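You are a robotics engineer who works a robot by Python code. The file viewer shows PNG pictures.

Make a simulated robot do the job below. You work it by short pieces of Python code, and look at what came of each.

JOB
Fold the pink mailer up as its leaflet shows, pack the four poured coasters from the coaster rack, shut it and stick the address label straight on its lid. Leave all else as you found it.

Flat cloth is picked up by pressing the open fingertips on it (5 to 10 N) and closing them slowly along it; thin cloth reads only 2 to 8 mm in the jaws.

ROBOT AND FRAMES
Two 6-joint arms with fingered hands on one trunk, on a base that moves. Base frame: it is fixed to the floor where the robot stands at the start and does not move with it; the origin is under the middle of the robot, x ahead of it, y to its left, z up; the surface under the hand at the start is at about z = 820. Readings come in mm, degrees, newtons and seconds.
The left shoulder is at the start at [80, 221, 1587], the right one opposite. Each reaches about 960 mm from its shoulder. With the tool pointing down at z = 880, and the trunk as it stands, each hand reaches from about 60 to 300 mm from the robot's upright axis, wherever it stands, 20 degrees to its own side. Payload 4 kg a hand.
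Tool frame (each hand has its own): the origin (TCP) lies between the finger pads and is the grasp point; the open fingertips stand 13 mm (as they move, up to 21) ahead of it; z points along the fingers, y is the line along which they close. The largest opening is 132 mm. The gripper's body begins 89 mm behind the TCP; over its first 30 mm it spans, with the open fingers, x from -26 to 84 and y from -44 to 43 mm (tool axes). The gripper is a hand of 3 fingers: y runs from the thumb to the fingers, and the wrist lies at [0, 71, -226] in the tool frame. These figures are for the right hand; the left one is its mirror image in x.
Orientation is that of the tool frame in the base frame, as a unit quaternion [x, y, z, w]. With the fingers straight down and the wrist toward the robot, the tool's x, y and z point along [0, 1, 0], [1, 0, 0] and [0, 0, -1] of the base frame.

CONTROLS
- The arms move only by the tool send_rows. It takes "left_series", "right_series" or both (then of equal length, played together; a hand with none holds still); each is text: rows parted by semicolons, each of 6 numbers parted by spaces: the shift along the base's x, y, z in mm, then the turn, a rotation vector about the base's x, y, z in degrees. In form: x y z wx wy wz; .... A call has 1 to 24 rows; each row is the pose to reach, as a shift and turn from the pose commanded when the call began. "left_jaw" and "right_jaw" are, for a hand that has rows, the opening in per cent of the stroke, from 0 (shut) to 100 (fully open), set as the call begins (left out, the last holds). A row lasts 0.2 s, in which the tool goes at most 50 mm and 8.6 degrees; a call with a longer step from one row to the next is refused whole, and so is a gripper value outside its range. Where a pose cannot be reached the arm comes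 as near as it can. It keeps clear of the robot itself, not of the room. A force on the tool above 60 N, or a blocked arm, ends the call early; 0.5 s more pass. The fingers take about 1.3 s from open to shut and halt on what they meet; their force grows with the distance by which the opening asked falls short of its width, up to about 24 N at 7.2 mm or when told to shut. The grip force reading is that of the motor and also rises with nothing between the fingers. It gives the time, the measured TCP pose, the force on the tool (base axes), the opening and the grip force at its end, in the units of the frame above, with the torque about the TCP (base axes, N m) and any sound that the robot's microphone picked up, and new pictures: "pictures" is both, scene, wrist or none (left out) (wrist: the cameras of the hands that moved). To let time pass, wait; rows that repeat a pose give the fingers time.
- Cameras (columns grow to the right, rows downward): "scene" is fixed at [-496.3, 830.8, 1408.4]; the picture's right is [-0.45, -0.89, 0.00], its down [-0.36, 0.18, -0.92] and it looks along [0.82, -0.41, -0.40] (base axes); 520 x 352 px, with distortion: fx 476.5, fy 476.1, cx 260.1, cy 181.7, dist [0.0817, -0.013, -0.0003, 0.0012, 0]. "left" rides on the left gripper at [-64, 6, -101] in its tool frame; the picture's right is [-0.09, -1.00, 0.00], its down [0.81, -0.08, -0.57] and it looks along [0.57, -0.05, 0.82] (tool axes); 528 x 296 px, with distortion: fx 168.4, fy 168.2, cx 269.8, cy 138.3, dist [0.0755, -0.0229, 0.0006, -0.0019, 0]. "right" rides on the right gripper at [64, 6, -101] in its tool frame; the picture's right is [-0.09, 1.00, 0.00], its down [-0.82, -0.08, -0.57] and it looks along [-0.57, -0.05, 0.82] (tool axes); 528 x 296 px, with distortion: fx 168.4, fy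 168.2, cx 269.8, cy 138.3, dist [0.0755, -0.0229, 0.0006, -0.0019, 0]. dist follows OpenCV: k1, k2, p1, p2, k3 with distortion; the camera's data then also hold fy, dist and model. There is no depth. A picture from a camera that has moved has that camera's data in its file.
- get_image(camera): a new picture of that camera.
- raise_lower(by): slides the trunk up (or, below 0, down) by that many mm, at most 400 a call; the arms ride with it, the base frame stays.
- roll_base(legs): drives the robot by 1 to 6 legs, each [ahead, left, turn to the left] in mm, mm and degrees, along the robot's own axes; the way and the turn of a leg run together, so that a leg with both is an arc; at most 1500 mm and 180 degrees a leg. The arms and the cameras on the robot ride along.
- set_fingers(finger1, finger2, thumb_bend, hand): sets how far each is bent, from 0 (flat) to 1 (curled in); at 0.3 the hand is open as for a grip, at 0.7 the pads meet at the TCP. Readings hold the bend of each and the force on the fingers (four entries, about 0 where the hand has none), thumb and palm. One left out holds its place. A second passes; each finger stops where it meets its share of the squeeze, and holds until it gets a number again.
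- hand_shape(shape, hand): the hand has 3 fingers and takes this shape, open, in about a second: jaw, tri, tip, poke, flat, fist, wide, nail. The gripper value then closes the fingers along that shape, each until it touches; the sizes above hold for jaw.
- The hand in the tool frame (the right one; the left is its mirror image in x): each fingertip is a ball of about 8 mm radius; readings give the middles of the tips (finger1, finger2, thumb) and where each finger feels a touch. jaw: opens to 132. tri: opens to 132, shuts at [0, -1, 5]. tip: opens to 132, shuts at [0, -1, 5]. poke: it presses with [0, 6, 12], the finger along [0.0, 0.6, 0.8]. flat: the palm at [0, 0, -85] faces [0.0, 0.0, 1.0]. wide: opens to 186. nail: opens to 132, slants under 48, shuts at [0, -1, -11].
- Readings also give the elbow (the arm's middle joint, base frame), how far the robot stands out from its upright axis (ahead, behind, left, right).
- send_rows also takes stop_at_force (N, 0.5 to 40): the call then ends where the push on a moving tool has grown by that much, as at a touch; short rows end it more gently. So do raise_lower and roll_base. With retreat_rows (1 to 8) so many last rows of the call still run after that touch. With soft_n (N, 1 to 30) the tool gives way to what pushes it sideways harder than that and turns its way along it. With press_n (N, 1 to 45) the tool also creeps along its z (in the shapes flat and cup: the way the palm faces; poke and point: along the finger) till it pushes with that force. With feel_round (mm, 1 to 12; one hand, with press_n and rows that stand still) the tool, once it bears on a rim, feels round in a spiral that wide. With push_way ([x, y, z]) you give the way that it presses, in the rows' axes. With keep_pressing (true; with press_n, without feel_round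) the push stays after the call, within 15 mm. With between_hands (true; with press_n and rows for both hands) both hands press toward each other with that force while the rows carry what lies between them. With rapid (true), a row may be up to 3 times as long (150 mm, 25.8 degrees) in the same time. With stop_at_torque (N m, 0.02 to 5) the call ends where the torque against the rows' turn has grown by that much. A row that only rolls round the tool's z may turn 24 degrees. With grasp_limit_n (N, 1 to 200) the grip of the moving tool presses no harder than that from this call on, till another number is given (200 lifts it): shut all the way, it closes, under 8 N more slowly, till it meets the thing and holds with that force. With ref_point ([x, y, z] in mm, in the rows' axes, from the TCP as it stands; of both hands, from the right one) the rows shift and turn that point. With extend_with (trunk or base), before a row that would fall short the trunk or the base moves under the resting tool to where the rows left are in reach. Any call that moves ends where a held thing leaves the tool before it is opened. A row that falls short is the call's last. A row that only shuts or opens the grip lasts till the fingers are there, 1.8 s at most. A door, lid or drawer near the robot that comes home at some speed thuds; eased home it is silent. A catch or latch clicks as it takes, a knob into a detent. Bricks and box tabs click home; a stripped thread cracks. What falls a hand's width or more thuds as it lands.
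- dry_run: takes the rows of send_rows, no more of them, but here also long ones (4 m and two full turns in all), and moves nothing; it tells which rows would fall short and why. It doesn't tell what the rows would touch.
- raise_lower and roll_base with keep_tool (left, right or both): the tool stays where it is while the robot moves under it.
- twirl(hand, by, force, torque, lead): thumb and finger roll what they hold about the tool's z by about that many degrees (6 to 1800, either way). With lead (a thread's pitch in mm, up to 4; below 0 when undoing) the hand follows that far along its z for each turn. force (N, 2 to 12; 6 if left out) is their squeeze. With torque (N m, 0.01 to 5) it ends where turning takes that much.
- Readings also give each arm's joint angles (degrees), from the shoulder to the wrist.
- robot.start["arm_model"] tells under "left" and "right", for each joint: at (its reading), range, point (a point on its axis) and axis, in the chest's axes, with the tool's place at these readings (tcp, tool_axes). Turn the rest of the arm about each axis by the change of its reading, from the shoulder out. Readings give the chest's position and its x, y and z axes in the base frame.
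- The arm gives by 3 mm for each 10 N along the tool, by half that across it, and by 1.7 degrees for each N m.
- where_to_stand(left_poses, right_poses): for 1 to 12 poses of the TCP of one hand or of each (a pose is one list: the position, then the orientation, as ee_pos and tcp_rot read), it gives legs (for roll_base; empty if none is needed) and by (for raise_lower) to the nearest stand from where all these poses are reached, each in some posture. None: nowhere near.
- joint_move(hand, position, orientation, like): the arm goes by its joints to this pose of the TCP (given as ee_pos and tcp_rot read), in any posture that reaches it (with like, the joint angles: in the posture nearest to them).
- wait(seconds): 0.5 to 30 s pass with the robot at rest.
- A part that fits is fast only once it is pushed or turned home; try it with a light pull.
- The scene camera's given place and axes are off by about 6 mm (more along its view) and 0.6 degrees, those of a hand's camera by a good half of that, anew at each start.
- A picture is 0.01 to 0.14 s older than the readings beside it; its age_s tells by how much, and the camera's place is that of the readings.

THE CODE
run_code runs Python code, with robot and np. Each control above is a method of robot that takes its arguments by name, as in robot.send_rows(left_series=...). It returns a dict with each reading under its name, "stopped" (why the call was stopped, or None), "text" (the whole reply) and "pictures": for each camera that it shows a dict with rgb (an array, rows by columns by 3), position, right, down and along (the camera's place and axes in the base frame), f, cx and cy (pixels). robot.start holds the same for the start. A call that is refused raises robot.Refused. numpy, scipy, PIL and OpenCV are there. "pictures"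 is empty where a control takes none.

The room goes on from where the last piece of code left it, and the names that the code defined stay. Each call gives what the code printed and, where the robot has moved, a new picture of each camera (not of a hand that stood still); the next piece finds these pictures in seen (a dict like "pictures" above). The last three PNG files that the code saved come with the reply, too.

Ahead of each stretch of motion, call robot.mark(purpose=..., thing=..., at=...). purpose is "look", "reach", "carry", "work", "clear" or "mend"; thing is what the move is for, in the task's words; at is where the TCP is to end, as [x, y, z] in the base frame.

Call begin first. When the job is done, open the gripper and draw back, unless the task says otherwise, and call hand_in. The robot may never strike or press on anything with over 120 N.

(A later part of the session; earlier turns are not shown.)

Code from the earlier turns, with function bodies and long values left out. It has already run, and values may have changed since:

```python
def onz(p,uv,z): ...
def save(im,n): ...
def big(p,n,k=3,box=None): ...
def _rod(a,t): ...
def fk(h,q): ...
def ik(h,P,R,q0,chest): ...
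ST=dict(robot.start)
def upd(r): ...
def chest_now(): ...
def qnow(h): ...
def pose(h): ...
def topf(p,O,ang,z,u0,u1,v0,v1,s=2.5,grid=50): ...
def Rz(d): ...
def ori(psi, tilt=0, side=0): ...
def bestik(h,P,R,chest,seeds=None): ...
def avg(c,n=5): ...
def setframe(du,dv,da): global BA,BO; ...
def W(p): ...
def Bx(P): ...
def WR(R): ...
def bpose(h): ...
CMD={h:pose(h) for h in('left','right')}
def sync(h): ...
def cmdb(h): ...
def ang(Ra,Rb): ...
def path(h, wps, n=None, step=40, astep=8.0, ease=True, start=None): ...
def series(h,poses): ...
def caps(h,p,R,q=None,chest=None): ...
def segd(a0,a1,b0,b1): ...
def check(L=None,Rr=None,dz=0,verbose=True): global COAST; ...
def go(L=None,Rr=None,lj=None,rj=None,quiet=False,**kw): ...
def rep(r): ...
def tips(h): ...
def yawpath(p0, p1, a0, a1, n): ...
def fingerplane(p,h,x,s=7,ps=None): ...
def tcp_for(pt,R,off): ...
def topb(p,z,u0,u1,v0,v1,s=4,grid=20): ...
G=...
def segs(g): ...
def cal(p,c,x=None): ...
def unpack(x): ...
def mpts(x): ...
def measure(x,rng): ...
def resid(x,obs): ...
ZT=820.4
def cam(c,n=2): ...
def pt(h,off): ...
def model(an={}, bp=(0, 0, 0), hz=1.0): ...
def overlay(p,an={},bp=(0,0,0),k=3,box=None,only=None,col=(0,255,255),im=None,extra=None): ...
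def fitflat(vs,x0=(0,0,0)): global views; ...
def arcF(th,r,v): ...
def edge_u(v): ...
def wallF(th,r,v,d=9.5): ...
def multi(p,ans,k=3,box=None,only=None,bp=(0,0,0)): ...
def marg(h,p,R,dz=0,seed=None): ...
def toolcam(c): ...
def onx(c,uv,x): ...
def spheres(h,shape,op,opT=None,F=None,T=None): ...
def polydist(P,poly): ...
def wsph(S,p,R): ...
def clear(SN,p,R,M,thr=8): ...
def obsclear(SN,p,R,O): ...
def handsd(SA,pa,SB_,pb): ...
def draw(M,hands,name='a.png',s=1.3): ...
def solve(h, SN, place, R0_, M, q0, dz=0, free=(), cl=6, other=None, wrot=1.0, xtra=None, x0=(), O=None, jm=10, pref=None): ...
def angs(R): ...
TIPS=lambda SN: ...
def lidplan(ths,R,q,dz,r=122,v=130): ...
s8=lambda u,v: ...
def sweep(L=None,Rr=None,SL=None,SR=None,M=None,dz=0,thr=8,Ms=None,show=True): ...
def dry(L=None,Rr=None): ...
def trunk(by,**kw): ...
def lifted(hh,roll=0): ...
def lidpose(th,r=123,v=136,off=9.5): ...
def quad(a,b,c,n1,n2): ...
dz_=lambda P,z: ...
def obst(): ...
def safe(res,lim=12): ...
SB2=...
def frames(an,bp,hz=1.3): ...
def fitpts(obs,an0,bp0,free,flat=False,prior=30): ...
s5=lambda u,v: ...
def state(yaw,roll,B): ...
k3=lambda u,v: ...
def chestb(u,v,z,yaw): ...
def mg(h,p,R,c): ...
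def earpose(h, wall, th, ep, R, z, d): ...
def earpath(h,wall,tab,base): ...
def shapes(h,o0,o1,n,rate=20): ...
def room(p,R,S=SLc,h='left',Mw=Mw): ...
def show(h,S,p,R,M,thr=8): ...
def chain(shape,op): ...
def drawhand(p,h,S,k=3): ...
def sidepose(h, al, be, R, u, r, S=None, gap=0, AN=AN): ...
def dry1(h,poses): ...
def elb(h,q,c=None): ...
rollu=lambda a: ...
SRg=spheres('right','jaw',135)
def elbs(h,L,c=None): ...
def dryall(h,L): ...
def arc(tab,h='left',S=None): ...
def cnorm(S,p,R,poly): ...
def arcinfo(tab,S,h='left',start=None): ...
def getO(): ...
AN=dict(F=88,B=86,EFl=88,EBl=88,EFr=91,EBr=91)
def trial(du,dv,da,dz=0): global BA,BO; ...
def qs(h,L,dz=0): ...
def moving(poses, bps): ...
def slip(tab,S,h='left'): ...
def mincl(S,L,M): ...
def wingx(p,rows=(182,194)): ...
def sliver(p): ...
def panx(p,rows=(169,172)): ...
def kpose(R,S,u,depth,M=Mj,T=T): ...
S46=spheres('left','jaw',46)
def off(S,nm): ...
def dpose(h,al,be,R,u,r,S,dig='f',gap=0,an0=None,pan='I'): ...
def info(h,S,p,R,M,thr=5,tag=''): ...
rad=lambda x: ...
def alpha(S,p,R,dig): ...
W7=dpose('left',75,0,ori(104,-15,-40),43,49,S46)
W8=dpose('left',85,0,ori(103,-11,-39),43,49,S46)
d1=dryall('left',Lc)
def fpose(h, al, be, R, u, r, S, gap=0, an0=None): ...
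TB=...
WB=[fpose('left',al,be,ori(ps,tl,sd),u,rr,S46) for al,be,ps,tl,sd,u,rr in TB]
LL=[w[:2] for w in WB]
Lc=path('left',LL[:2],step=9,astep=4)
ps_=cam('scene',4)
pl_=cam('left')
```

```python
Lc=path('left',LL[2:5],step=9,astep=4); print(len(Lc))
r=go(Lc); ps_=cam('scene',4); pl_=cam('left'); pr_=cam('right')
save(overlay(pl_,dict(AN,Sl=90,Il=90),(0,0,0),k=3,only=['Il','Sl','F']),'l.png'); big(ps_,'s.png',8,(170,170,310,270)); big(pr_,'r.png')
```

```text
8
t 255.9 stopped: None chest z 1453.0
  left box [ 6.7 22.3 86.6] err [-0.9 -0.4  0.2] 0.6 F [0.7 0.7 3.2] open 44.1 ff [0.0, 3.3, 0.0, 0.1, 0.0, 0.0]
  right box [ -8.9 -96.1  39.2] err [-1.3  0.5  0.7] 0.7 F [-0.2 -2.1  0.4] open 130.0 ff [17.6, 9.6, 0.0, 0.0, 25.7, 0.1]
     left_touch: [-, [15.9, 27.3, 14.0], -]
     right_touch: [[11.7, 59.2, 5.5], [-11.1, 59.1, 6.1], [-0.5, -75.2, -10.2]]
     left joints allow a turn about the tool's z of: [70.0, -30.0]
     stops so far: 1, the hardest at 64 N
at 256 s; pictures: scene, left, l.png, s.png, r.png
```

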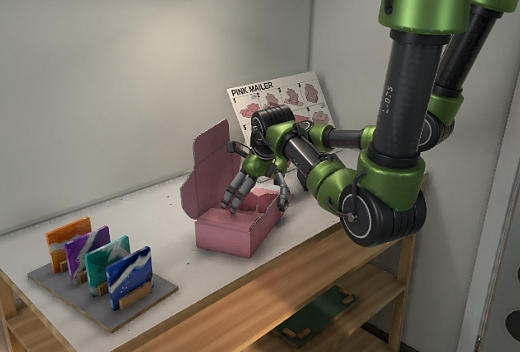

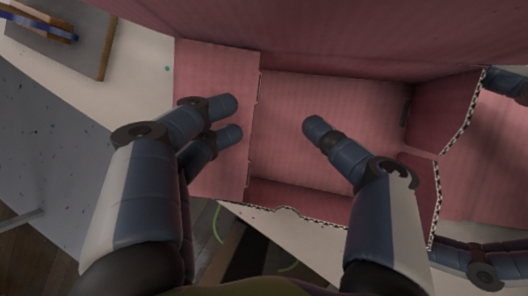

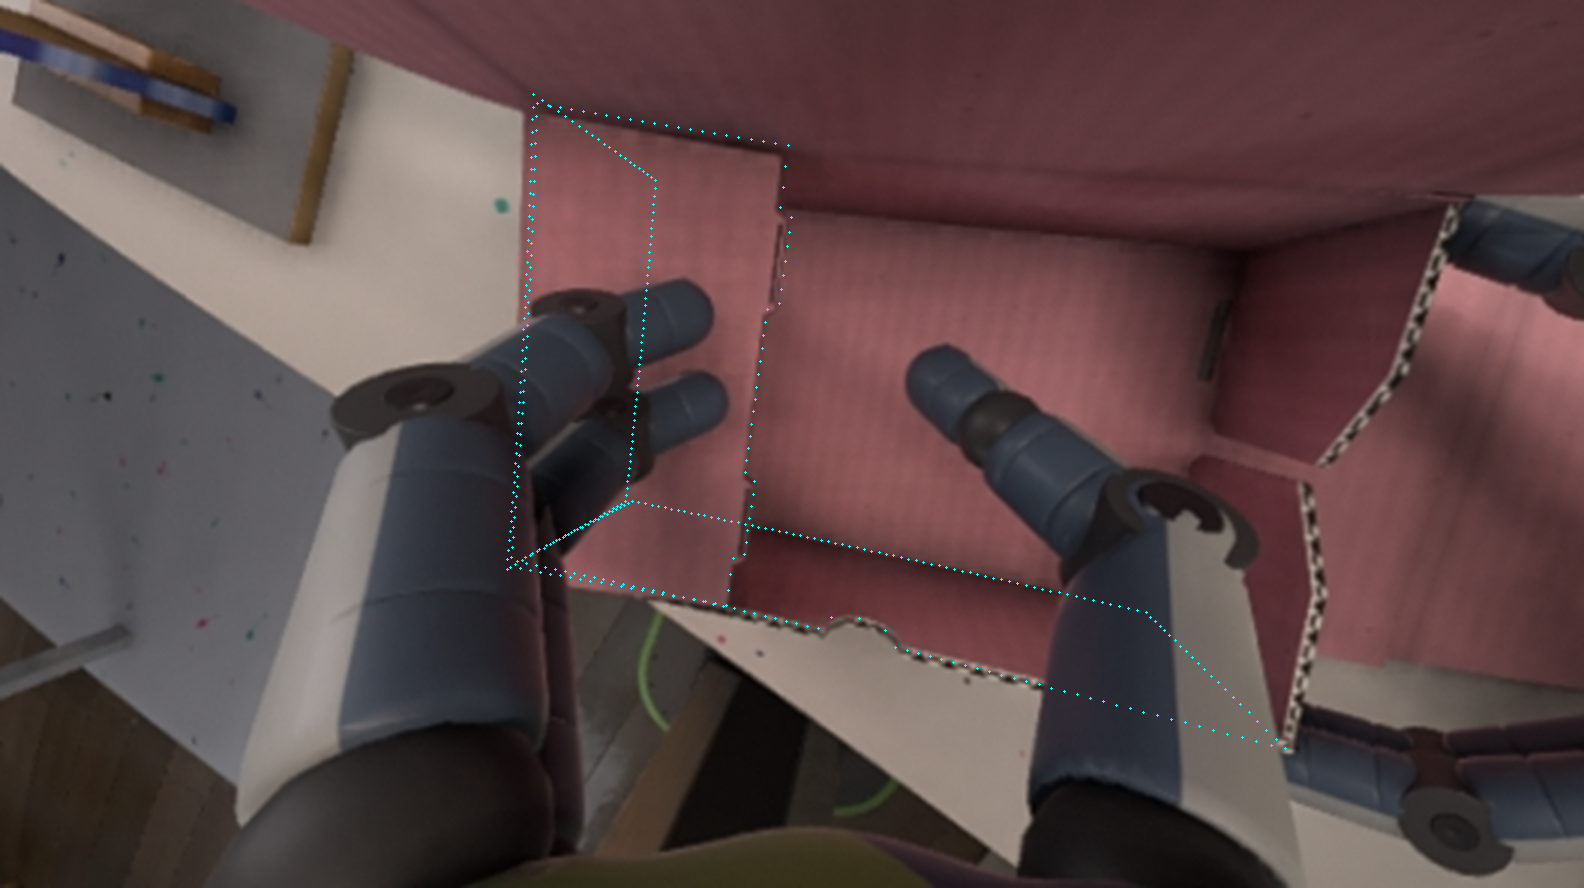

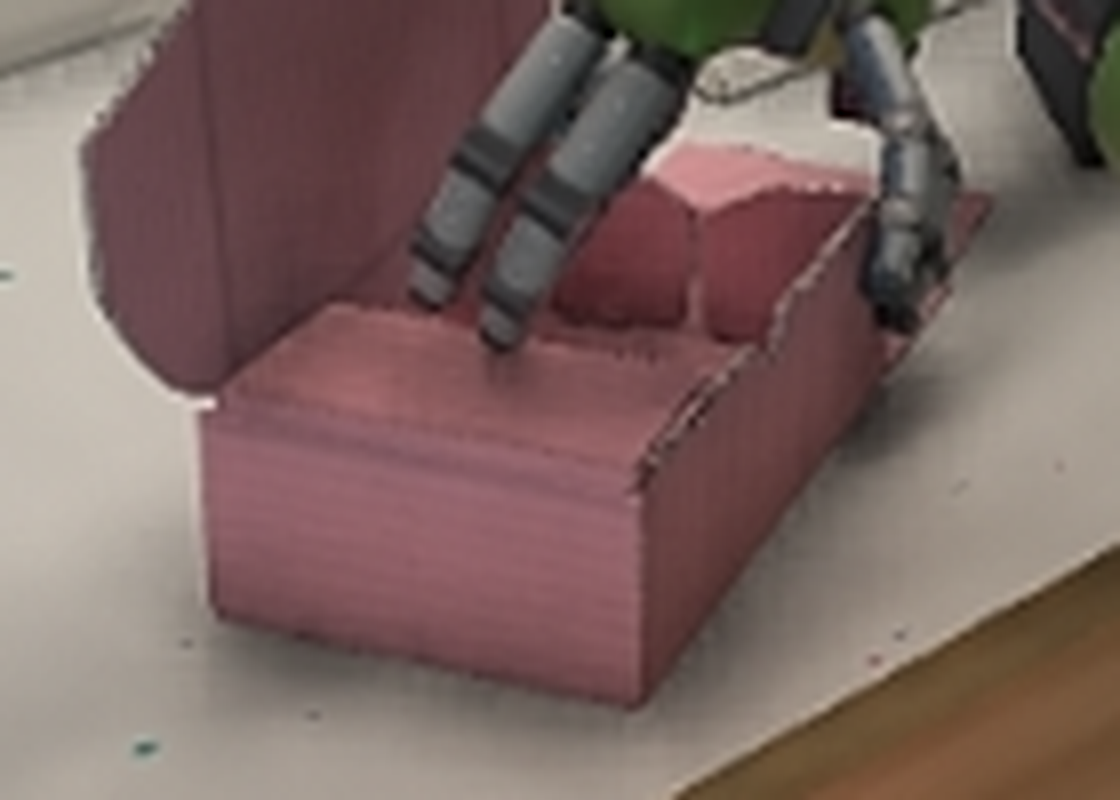

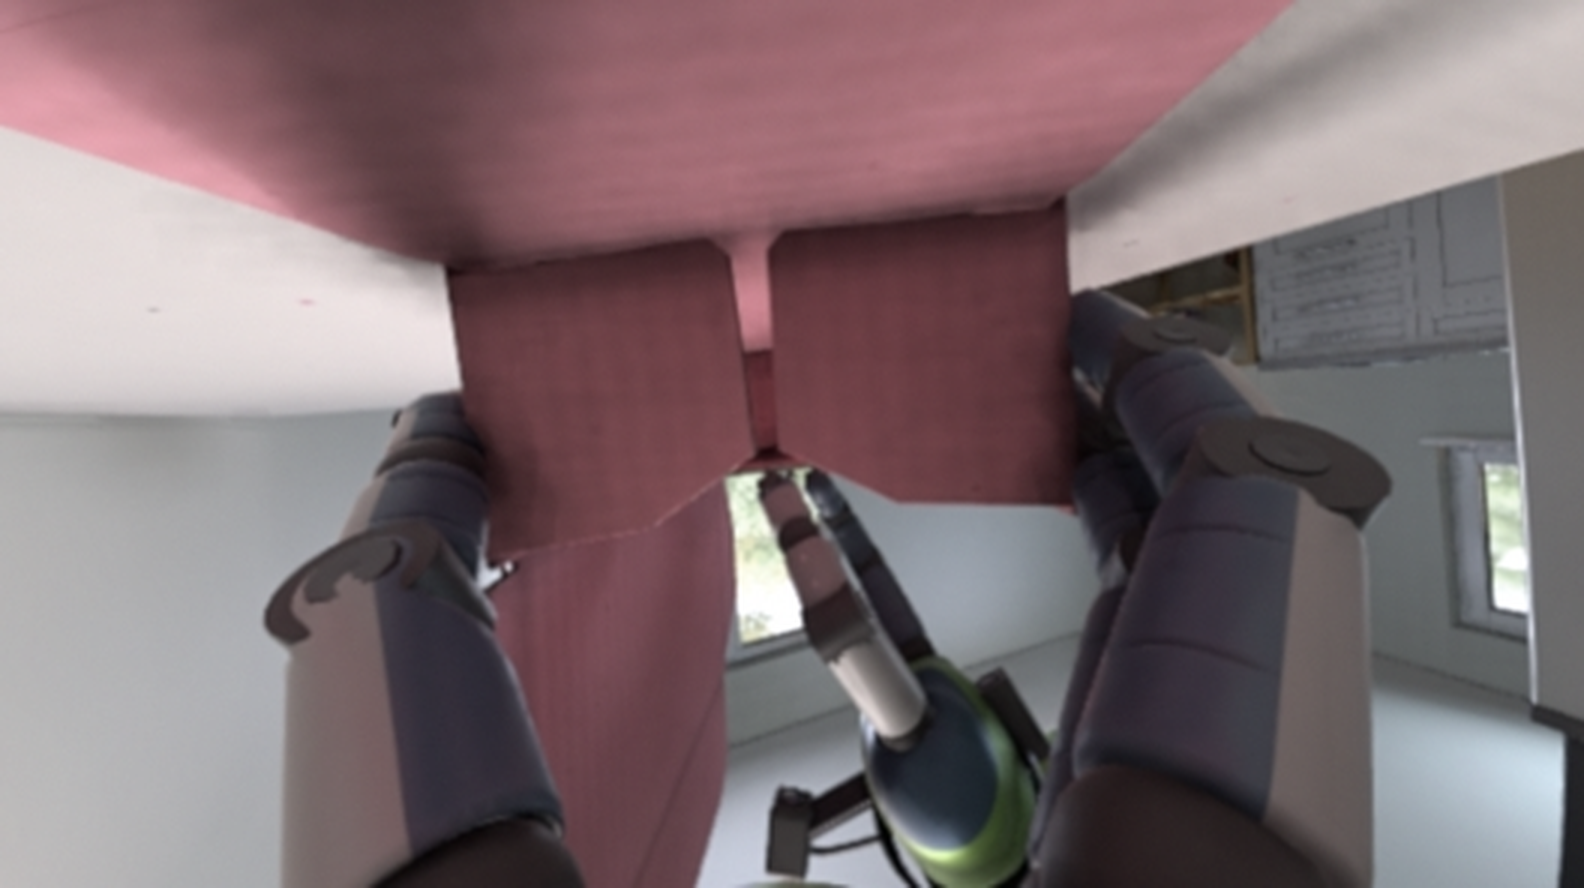

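```python
r=go(Rr=[cmdb('right')],rj=0,grasp_limit_n=2)
Lc=path('left',LL[5:7],step=7,astep=4); print(len(Lc))
r=go(Lc,stop_at_force=9); ps_=cam('scene',4); pl_=cam('left'); pr_=cam('right')
save(overlay(pl_,dict(AN,Sl=90,Il=135),(0,0,0),k=3,only=['Il','Sl','F']),'l.png'); big(ps_,'s.png',8,(170,170,310,270))
```

```text
t 256.8 stopped: None chest z 1453.0
  left box [ 5.6 22.8 85.8] err [-2.   0.  -0.6] 0.6 F [ 0.3 -0.8  2.1] open 45.0 ff [0.0, 2.3, 0.0, 0.0, 0.1, 0.1]
  right box [ -7.2 -96.2  38.7] err [0.3 0.4 0.2] 0.6 F [2.9 0.5 0.8] open 127.9 ff [8.4, 0.7, 0.0, 0.0, 10.7, 0.1]
     left_mean force: [0.23, -0.33, 3.08]
     left_touch: [-, [16.2, 28.7, 14.0], -]
     right_mean force: [1.26, 0.2, 0.58]
     right_touch: [[12.2, 60.2, 3.6], [-11.2, 60.3, 5.6], [-0.9, -73.3, -8.5]]
     right joints allow a turn about the tool's z of: [10.0, -80.0]
     stops so far: 1, the hardest at 64 N
7
t 259.0 stopped: None chest z 1453.0
  left box [ 7.7 27.6 42.1] err [-0.1 -0.2 -1.6] 0.7 F [-0.1 -1.2  1.3] open 44.7 ff [0.1, 1.5, 0.1, 0.1, 0.0, 0.0]
  right box [ -7.4 -96.2  38.6] err [0.2 0.4 0.1] 0.6 F [1.  0.2 1. ] open 126.7 ff [7.2, 1.2, 0.0, 0.0, 8.9, 0.1]
     left_touch: [-, [16.3, 29.2, 14.4], -]
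     right_touch: [[10.8, 61.4, 4.2], [-13.3, 61.6, -17.3], [-1.6, -72.2, -8.3]]
     left joints allow a turn about the tool's z of: [90.0, -30.0]
     stops so far: 1, the hardest at 64 N
at 259 s; pictures: scene, right, left, l.png, s.png
```

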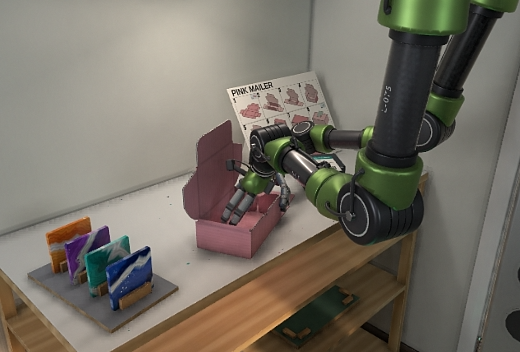

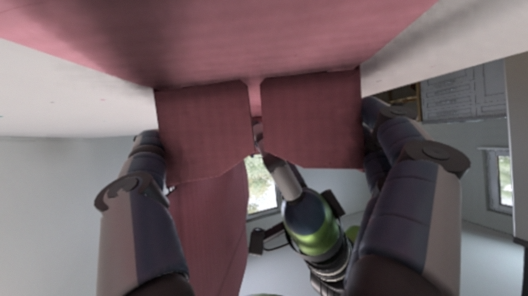

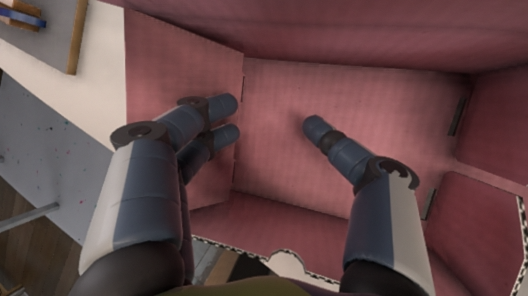

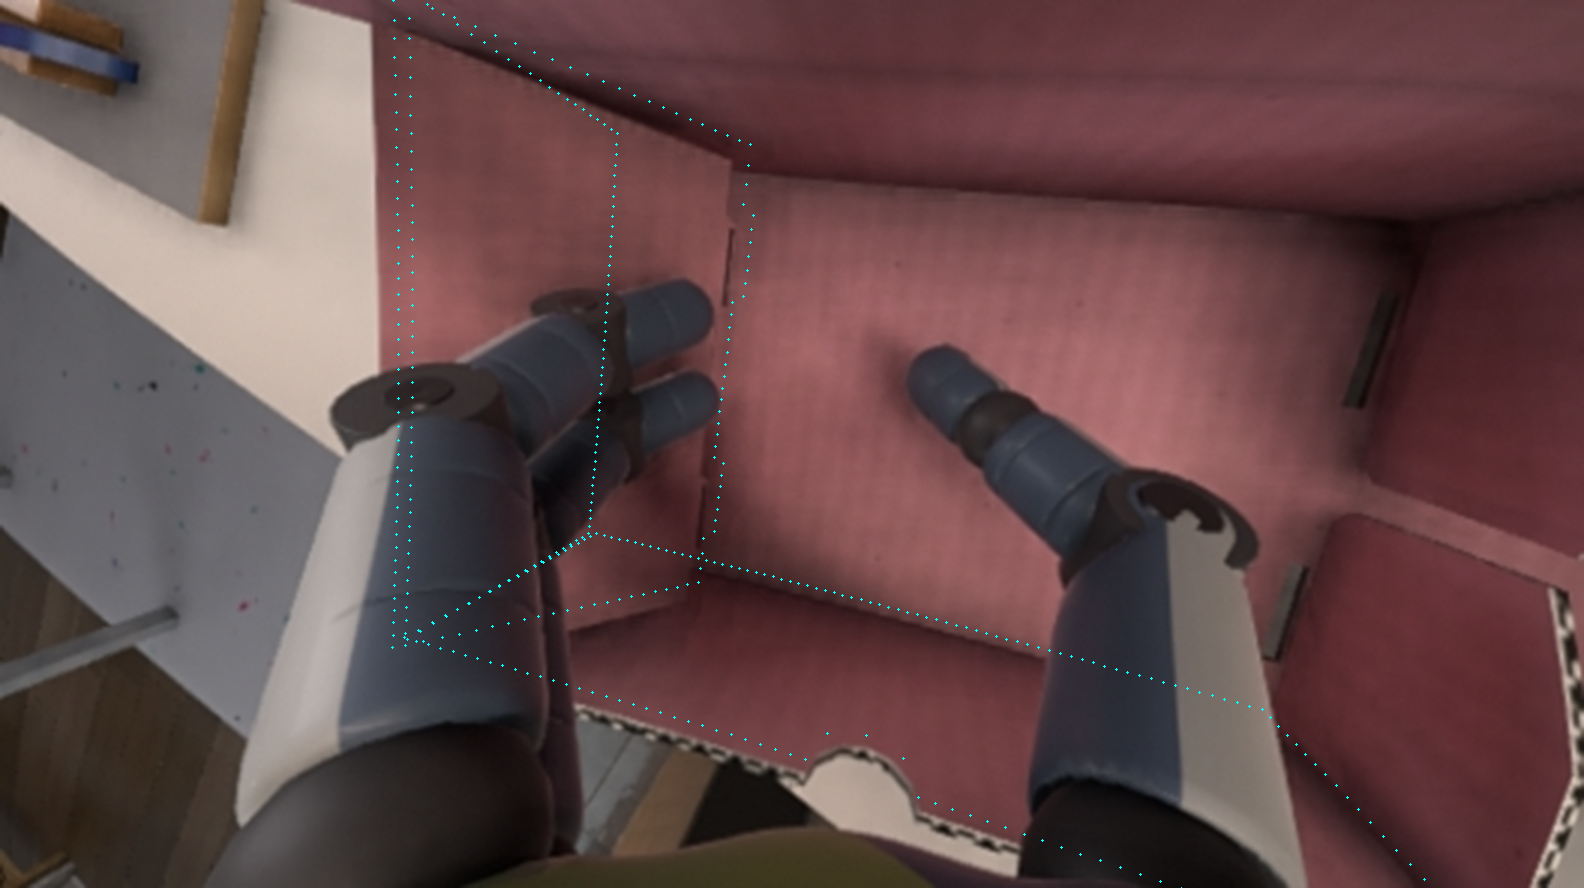

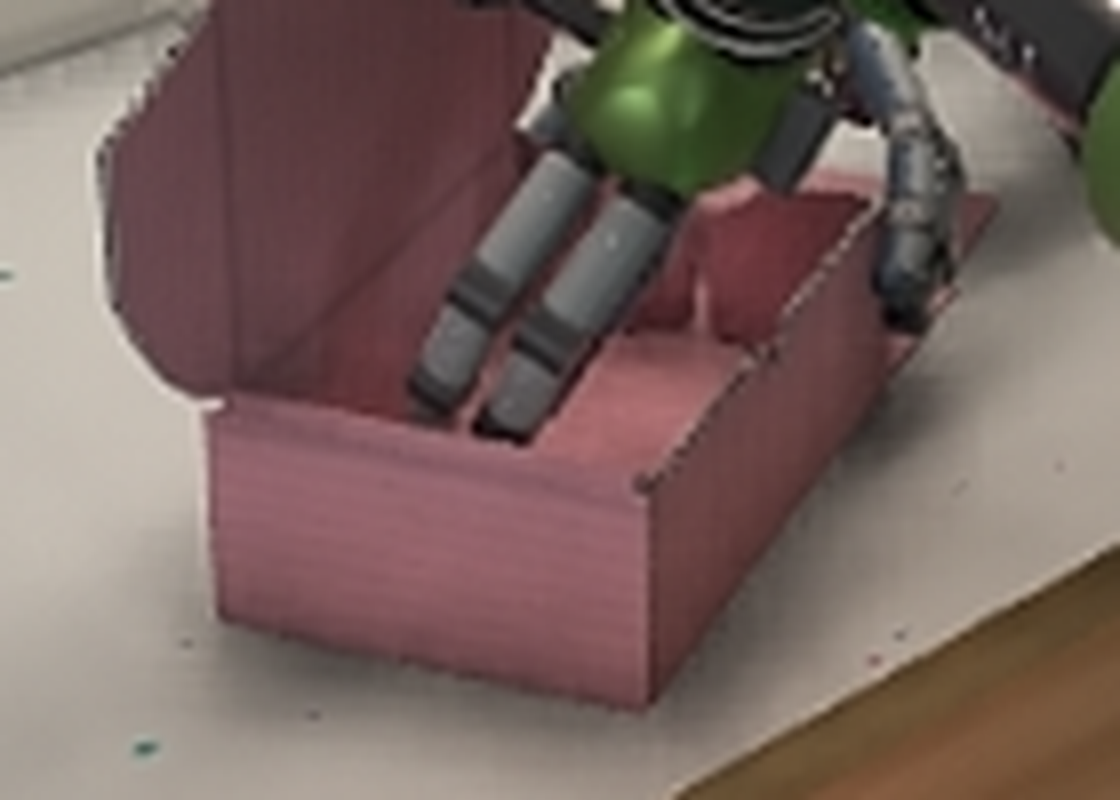

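```python
Lc=path('left',LL[7:],step=4,astep=4); print(len(Lc))
r=go(Lc,stop_at_force=8); ps_=cam('scene',4); pl_=cam('left'); pr_=cam('right')
big(pl_,'l.png'); big(ps_,'s.png',8,(170,170,310,270)); print(np.round(tips('left'),1))
```

```text
8
t 261.1 stopped: None chest z 1453.1
  left box [ 7.  49.6 27.2] err [-0.8 -3.4  2. ] 0.5 F [-0.  -6.9  4.8] open 45.2 ff [0.0, 7.5, 0.0, 0.0, 0.7, 0.1]
  right box [ -8.5 -97.   38.6] err [-1.  -0.3  0.1] 0.5 F [0.6 4.5 0.5] open 126.5 ff [7.3, 1.1, 0.0, 0.1, 8.4, 0.1]
     left_touch: [-, [12.9, 51.8, -8.1], [4.7, -34.6, 14.9]]
     right_touch: [[11.4, 62.3, 3.9], [-13.0, 61.3, -16.2], [-1.0, -71.4, -8.0]]
     left joints allow a turn about the tool's z of: [90.0, -30.0]
     stops so far: 1, the hardest at 64 N
[[17.6 79.7 35.4]
 [-4.  80.3 25.6]
 [10.4 19.7 15.6]]
at 261 s; pictures: scene, left, l.png, s.png
```

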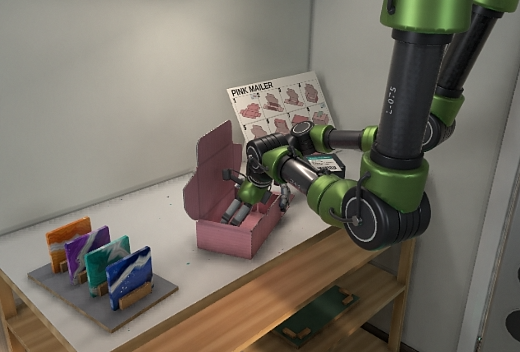

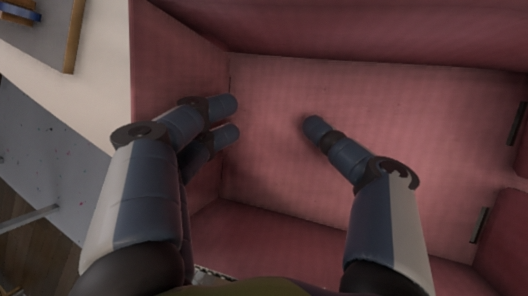

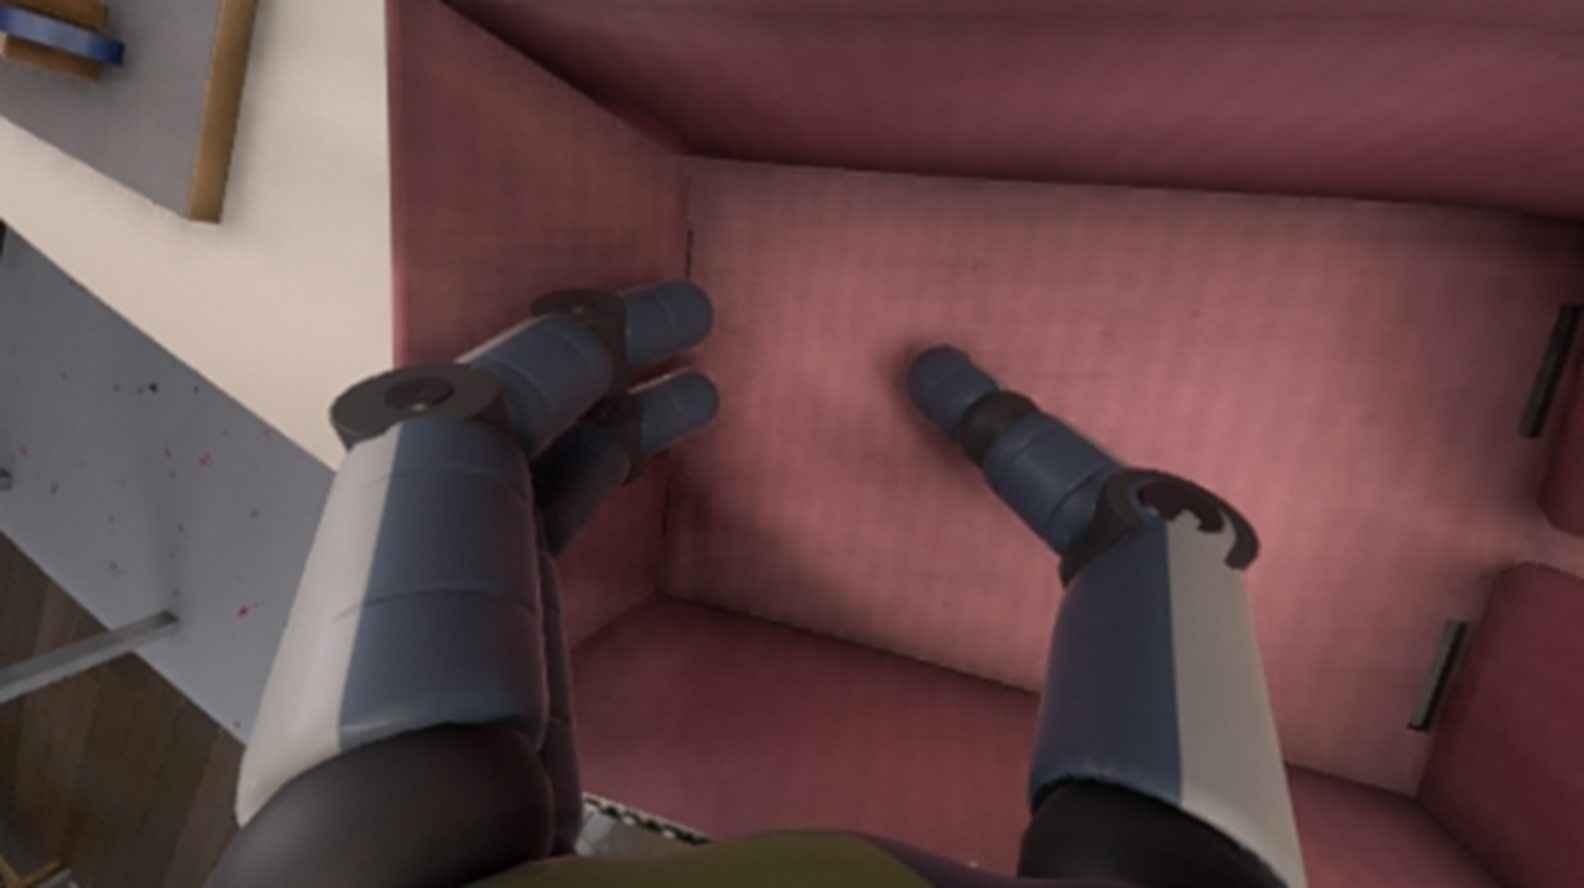

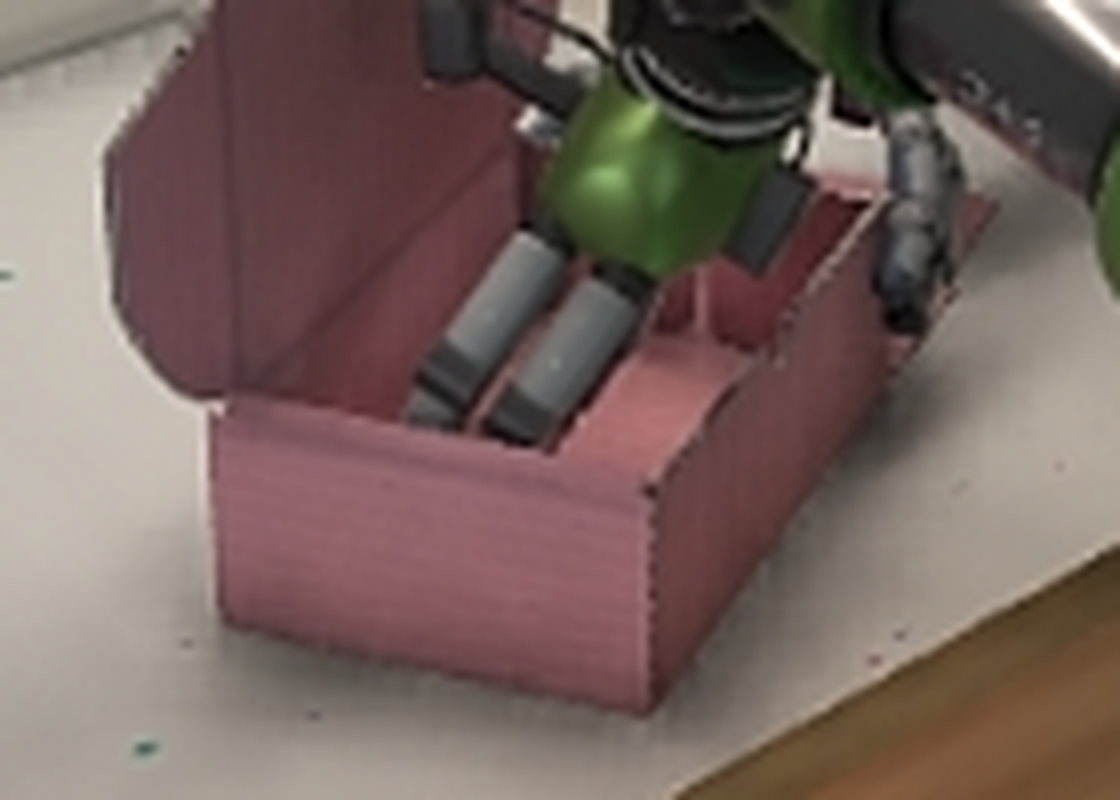

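```python
pl_=cam('left',6)
f=lambda uv,z:np.round(Bx(onz(pl_,[k3(*uv)],ZT+z)[0]),1)
print('foot',f((688,157),3.5),f((657,592),3.5),'tab line',f((691,232),3),f((688,275),3),f((668,490),3),f((663,535),3))
print('right slots',f((1570,305),2.7),f((1529,435),2.7),f((1456,622),2.7),f((1418,728),2.7),'corner',f((1420,795),2.7))
print('top',f((388,10),70),f((394,360),70))
p,R=bpose('left'); print('touch',[np.round(p+R@np.array(t),1).tolist() for t in ST['left_touch'] if t])
big(pl_,'l.png',8,(190,40,270,210))
print(r['text'][-900:])
```

```text
foot [58.1 96.1  3.5] [-70.3  91.7   3.5] tab line [39.2 93.5  3. ] [27.7 93.2  3. ] [-36.8  92.4   3. ] [-51.5  92.3   3. ]
right slots [ 45.6 -96.8   2.7] [ 19.1 -98.2   2.7] [-23.5 -98.5   2.7] [-50.1 -99.4   2.7] corner [ -66.3 -104.8    2.7]
top [ 54.6 110.4  70. ] [  2.8 110.1  70. ]
touch [[-11.5, 98.0, 42.3], [11.2, 20.3, 3.3]]
1076.3]
right_ee_pos: [498.3, 325.2, 859.0]
right_tcp_rot: [0.801, -0.368, -0.434, -0.187]
right_force: [-2.5, 3.8, 0.5]
right_moment: [0.07, -0.08, -0.18]
right_opening: 126.5
right_grip_force: 2.0
right_shape: wide
right_bend: [0.34, 0.33, 0.24]
right_finger forces: [7.3, 1.1, 0.0, 0.1, 8.4, 0.1]
right_fingertips: [[11.6, 66.8, 3.4], [-12.3, 68.9, 5.1], [0.1, -83.0, 0.5]]
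right_touch: [[11.4, 62.3, 3.9], [-13.0, 61.3, -16.2], [-1.0, -71.4, -8.0]]
right_joint angles: [5.7, 8.1, 0.0, 71.3, 66.1, -62.1, 159.3]
right_elbow: [264.2, 15.9, 1083.6]
left joints allow a turn about the tool's z of: [90.0, -30.0]
trunk travel left (down, up): [-705.0, 135.0]
robot x, y, heading: [5.5, 139.6, 28.0]
stands out: [615.0, 290.0, 315.0, 328.0]
chest position: [8.1, 136.4, 1453.1]
chest axes: [[0.882, 0.4712, -0.0016], [-0.4712, 0.882, 0.0008], [0.0017, 0.0001, 1.0]]
stops so far: 1, the hardest at 64 N
at 261 s; pictures: l.png
```

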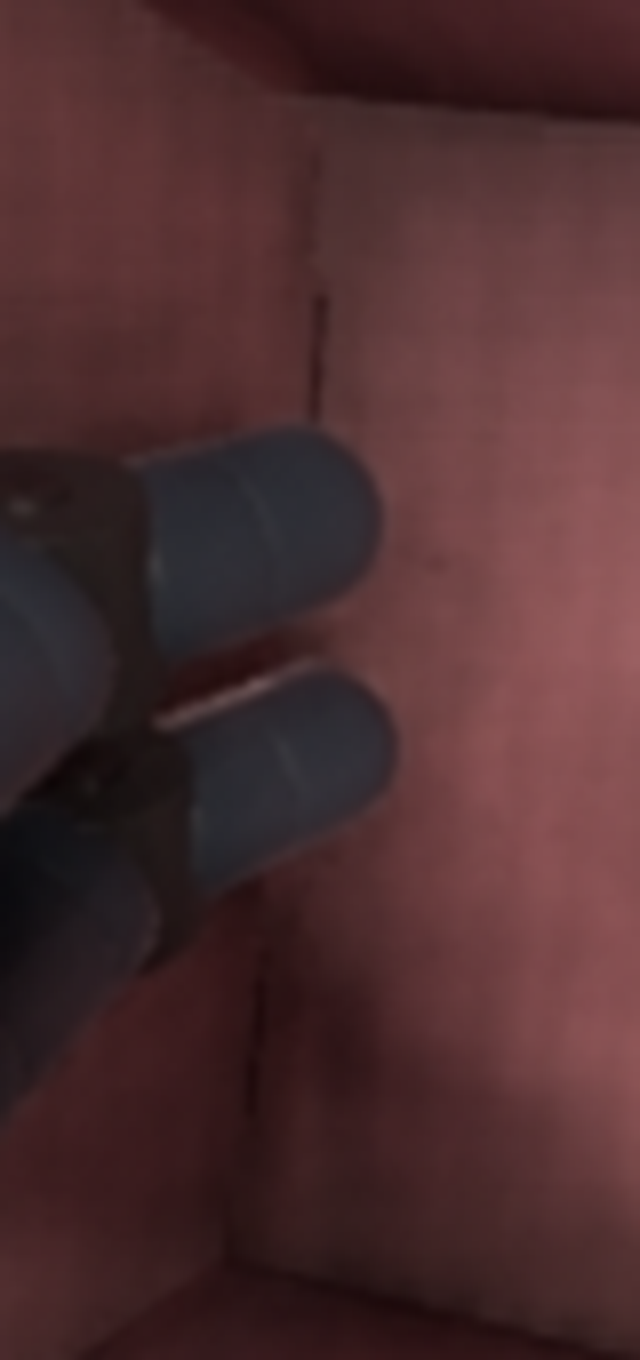

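```python
setframe(-4,3.6,1.1); O=getO()
S112=spheres('left','jaw',112); print(chain('jaw',112))
Rf=ori(91,4,-22); print({k:np.round(Rf@off(S112,k),1).tolist() for k in('f1tip','f2tip','thtip')})
pA_=tcp_for([-8,76,15.0],Rf,off(S112,'f2tip')); pB_=pA_+[0,17,0]
info('left',S112,pA_,Rf,model(dict(AN,Sl=90,Il=170)),8); info('left',S112,pB_,Rf,model(dict(AN,Sl=90,Il=180)),8)
print(handsd(S112,(pA_,Rf),SRg,bpose('right')),np.round(cmdb('left')[0]))
L1=path('left',[(pA_+[0,0,8],Rf)],n=3); L1+=path('left',[(pA_,Rf)],n=2,start=L1[-1])
Sx=shapes('left',46,112,5,20); print([np.round(p+R@off(S,'f2tip')).tolist() for S,(p,R) in zip(Sx,L1)],[np.round(p+R@off(S,'thtip')).tolist() for S,(p,R) in zip(Sx,L1)]); print(dryall('left',L1))
```

```text
([(30, -95), (np.float64(56.805594128149174), np.float64(-49.014084507042256)), (np.float64(60.34834358262249), np.float64(-18.295774647887324)), (64.0, 5)], [(-30, -95), (np.float64(-56.94643919857171), np.float64(-46.732394366197184)), (np.float64(-62.080737948819674), np.float64(-13.71830985915493)), (-64.0, 4)])
{'f1tip': [11.9, 64.1, 4.3], 'f2tip': [-10.4, 64.3, -4.6], 'thtip': [2.6, -63.5, -8.2]}
 [2, 12, 20] [91, 4, -22] {'th': [5, -52, 11], 'f1': [14, 76, 24], 'f2': [-8, 76, 15]} {'thtip-base': 1.1, 'f2tip-base': 4.6, 'th3-base': 6.1, 'f1tip-Il': 8.0, 'f2tip-Il': 6.2, 'thtip-table': 3.5, 'f2tip-table': 7.0} {}
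 [2, 29, 20] [91, 4, -22] {'th': [5, -35, 11], 'f1': [14, 93, 24], 'f2': [-8, 93, 15]} {'thtip-base': 1.1, 'f2tip-base': 4.6, 'th3-base': 6.1, 'f2tip-EFl': 4.7, 'f23-EFl': 5.9, 'f22-EFl': 7.7, 'f1tip-EBl': 4.7, 'f13-EBl': 6.1, 'f1tip-Sl': 6.0, 'f23-Sl': 7.0, 'f2tip-Sl': 5.8, 'f13-Sl': 7.3, 'f12-Pl': 7.1, 'f21-Pl': 7.1, 'f11-Pl': 7.3, 'f23-Il': 0.3, 'f22-Il': 2.4, 'f12-Il': 2.6, 'f21-Il': 6.6, 'f13-Il': 0.6, 'f2tip-Il': -0.9, 'f1tip-Il': -0.7, 'f11-Il': 7.3, 'thtip-table': 3.5, 'f2tip-table': 7.0} {}
(59.9, 'th1', 'f2tip') [13. 49. 25.]
[[-1.0, 78.0, 25.0], [-5.0, 76.0, 24.0], [-8.0, 73.0, 23.0], [-8.0, 76.0, 19.0], [-8.0, 76.0, 15.0]] [[12.0, -3.0, 14.0], [9.0, -26.0, 16.0], [5.0, -49.0, 20.0], [5.0, -52.0, 15.0], [5.0, -52.0, 11.0]]
every row is in reach
at 261 s; pictures: scene
```

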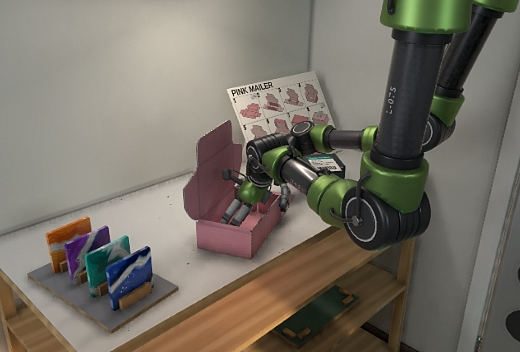

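```python
Rf=ori(90,1,-22); pA_=tcp_for([-9,79,15.5],Rf,off(S112,'f2tip')); pB_=pA_+[0,16,0]
info('left',S112,pA_,Rf,model(dict(AN,Sl=90,Il=170)),3)
L1=path('left',[(pA_+[0,0,7],Rf)],n=3); L1+=path('left',[(pA_,Rf)],n=2,start=L1[-1])
r=go(L1,[cmdb('right')],lj=85,rj=0,grasp_limit_n=10)
r=go(path('left',[(pB_,Rf)],n=6),stop_at_force=12); print(np.round(tips('left'),1))
pl_=cam('left',4); ps_=cam('scene',4); big(pl_,'l.png'); big(ps_,'s.png',8,(170,170,310,270))
```

```text
[0, 15, 24] [90, 1, -22] {'th': [2, -49, 19], 'f1': [13, 79, 24], 'f2': [-9, 79, 16]} {} {}
t 262.4 stopped: stopped in row 5 (right hand): the held thing left the tool; the commanded pose is now the measured one chest z 1452.9
  left box [-1.3 17.8 28.3] err [0. 0. 0.] 0.0 F [-0.6  1.1 -0.1] open 113.3 ff [0.0, 0.0, 0.0, 0.0, 0.0, 0.0]
  right box [ -5.4 -99.9  38.9] err [0. 0. 0.] 0.0 F [0.2 0.1 0.1] open 102.7 ff [0.0, 0.1, 0.0, 0.1, 0.1, 0.1]
     left joints allow a turn about the tool's z of: [100.0, -40.0]
     right joints allow a turn about the tool's z of: [10.0, -80.0]
     stops so far: 1, the hardest at 64 N
     stopped in row 5 (right hand): the held thing left the tool; the commanded pose is now the measured one
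t 264.4 stopped: None chest z 1451.9
  left box [ 0.7 30.9 24.6] err [0.5 0.1 1.1] 0.3 F [-0.2 -0.2  0. ] open 113.4 ff [0.0, 0.0, 0.0, 0.0, 0.0, 0.0]
  right box [ -5.5 -99.8  38.9] err [-0.1  0.1  0. ] 0.0 F [-0.5  1.1 -0.9] open 53.8 ff [0.0, 0.0, 0.0, 0.0, 0.1, 0.0]
     left joints allow a turn about the tool's z of: [100.0, -40.0]
     stops so far: 1, the hardest at 64 N
[[ 14.2  95.3  26.2]
 [ -9.3  94.9  16.2]
 [  2.7 -34.6  20.6]]
at 265 s; pictures: scene, right, left, l.png, s.png
```

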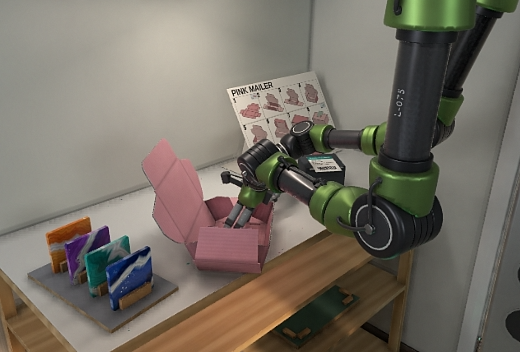

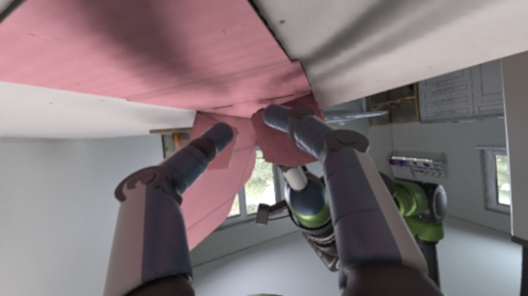

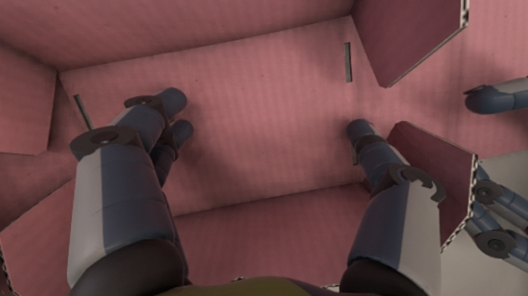

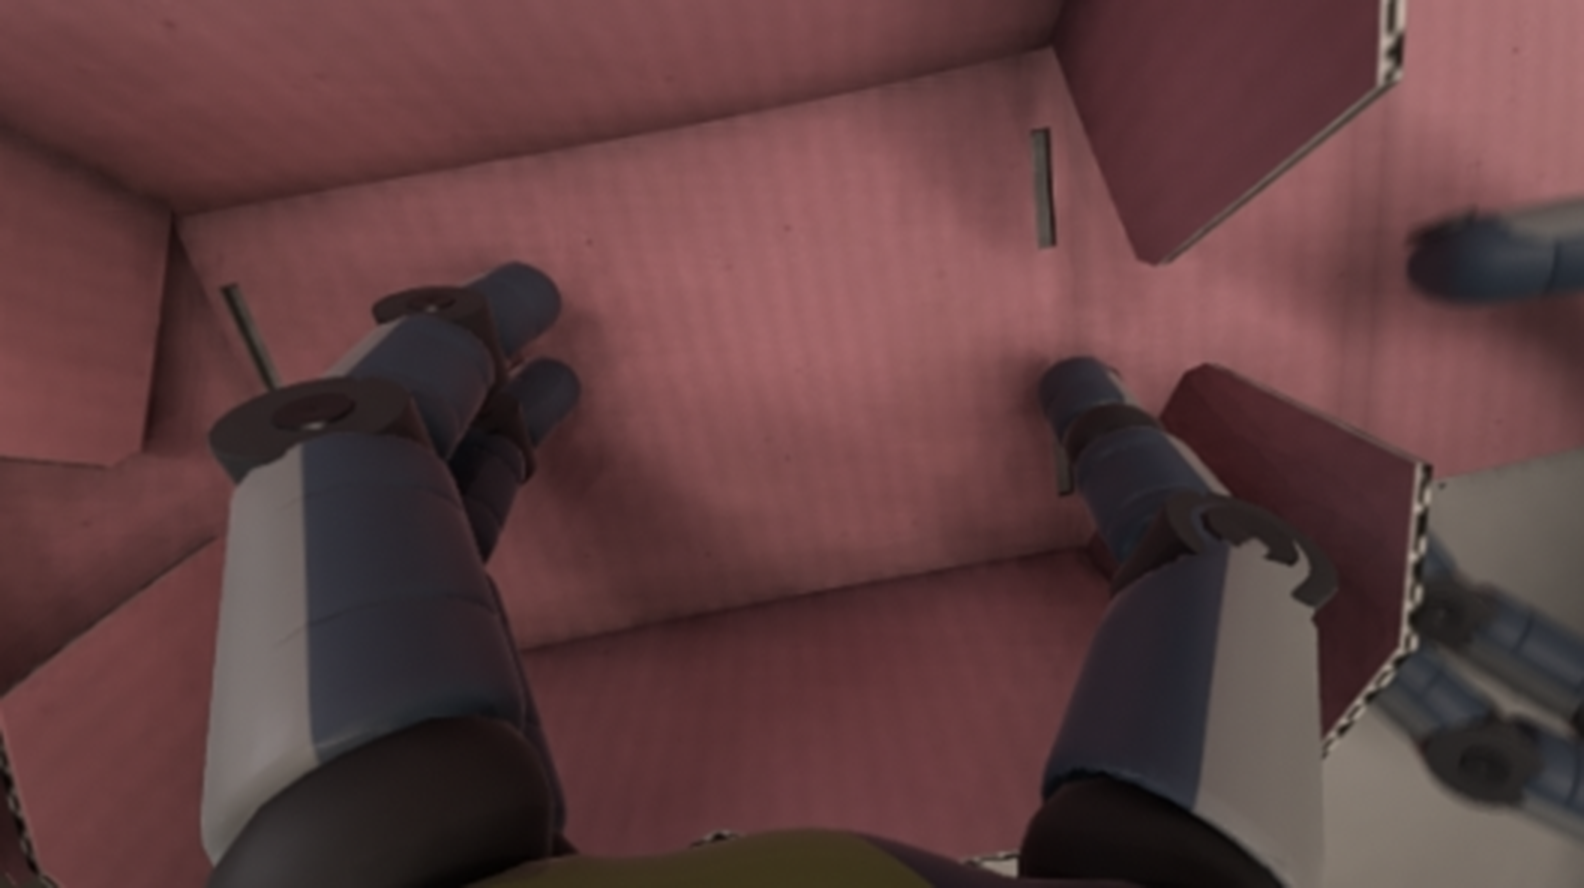

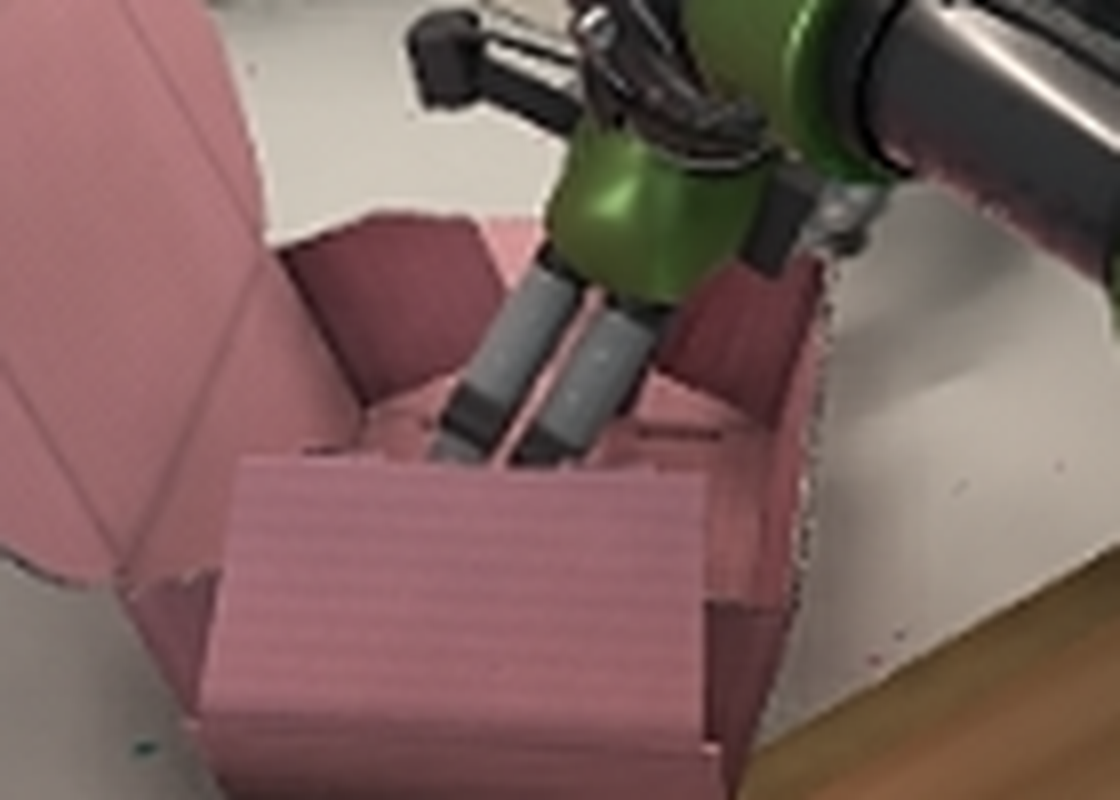

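```python
for h in CMD: sync(h)
pl_=cam('left');pr_=cam('right');ps_=cam('scene',4)
big(pl_,'l.png');big(pr_,'r.png');big(ps_,'s.png',5,SB2)
```

```text
at 266 s; pictures: l.png, r.png, s.png
```

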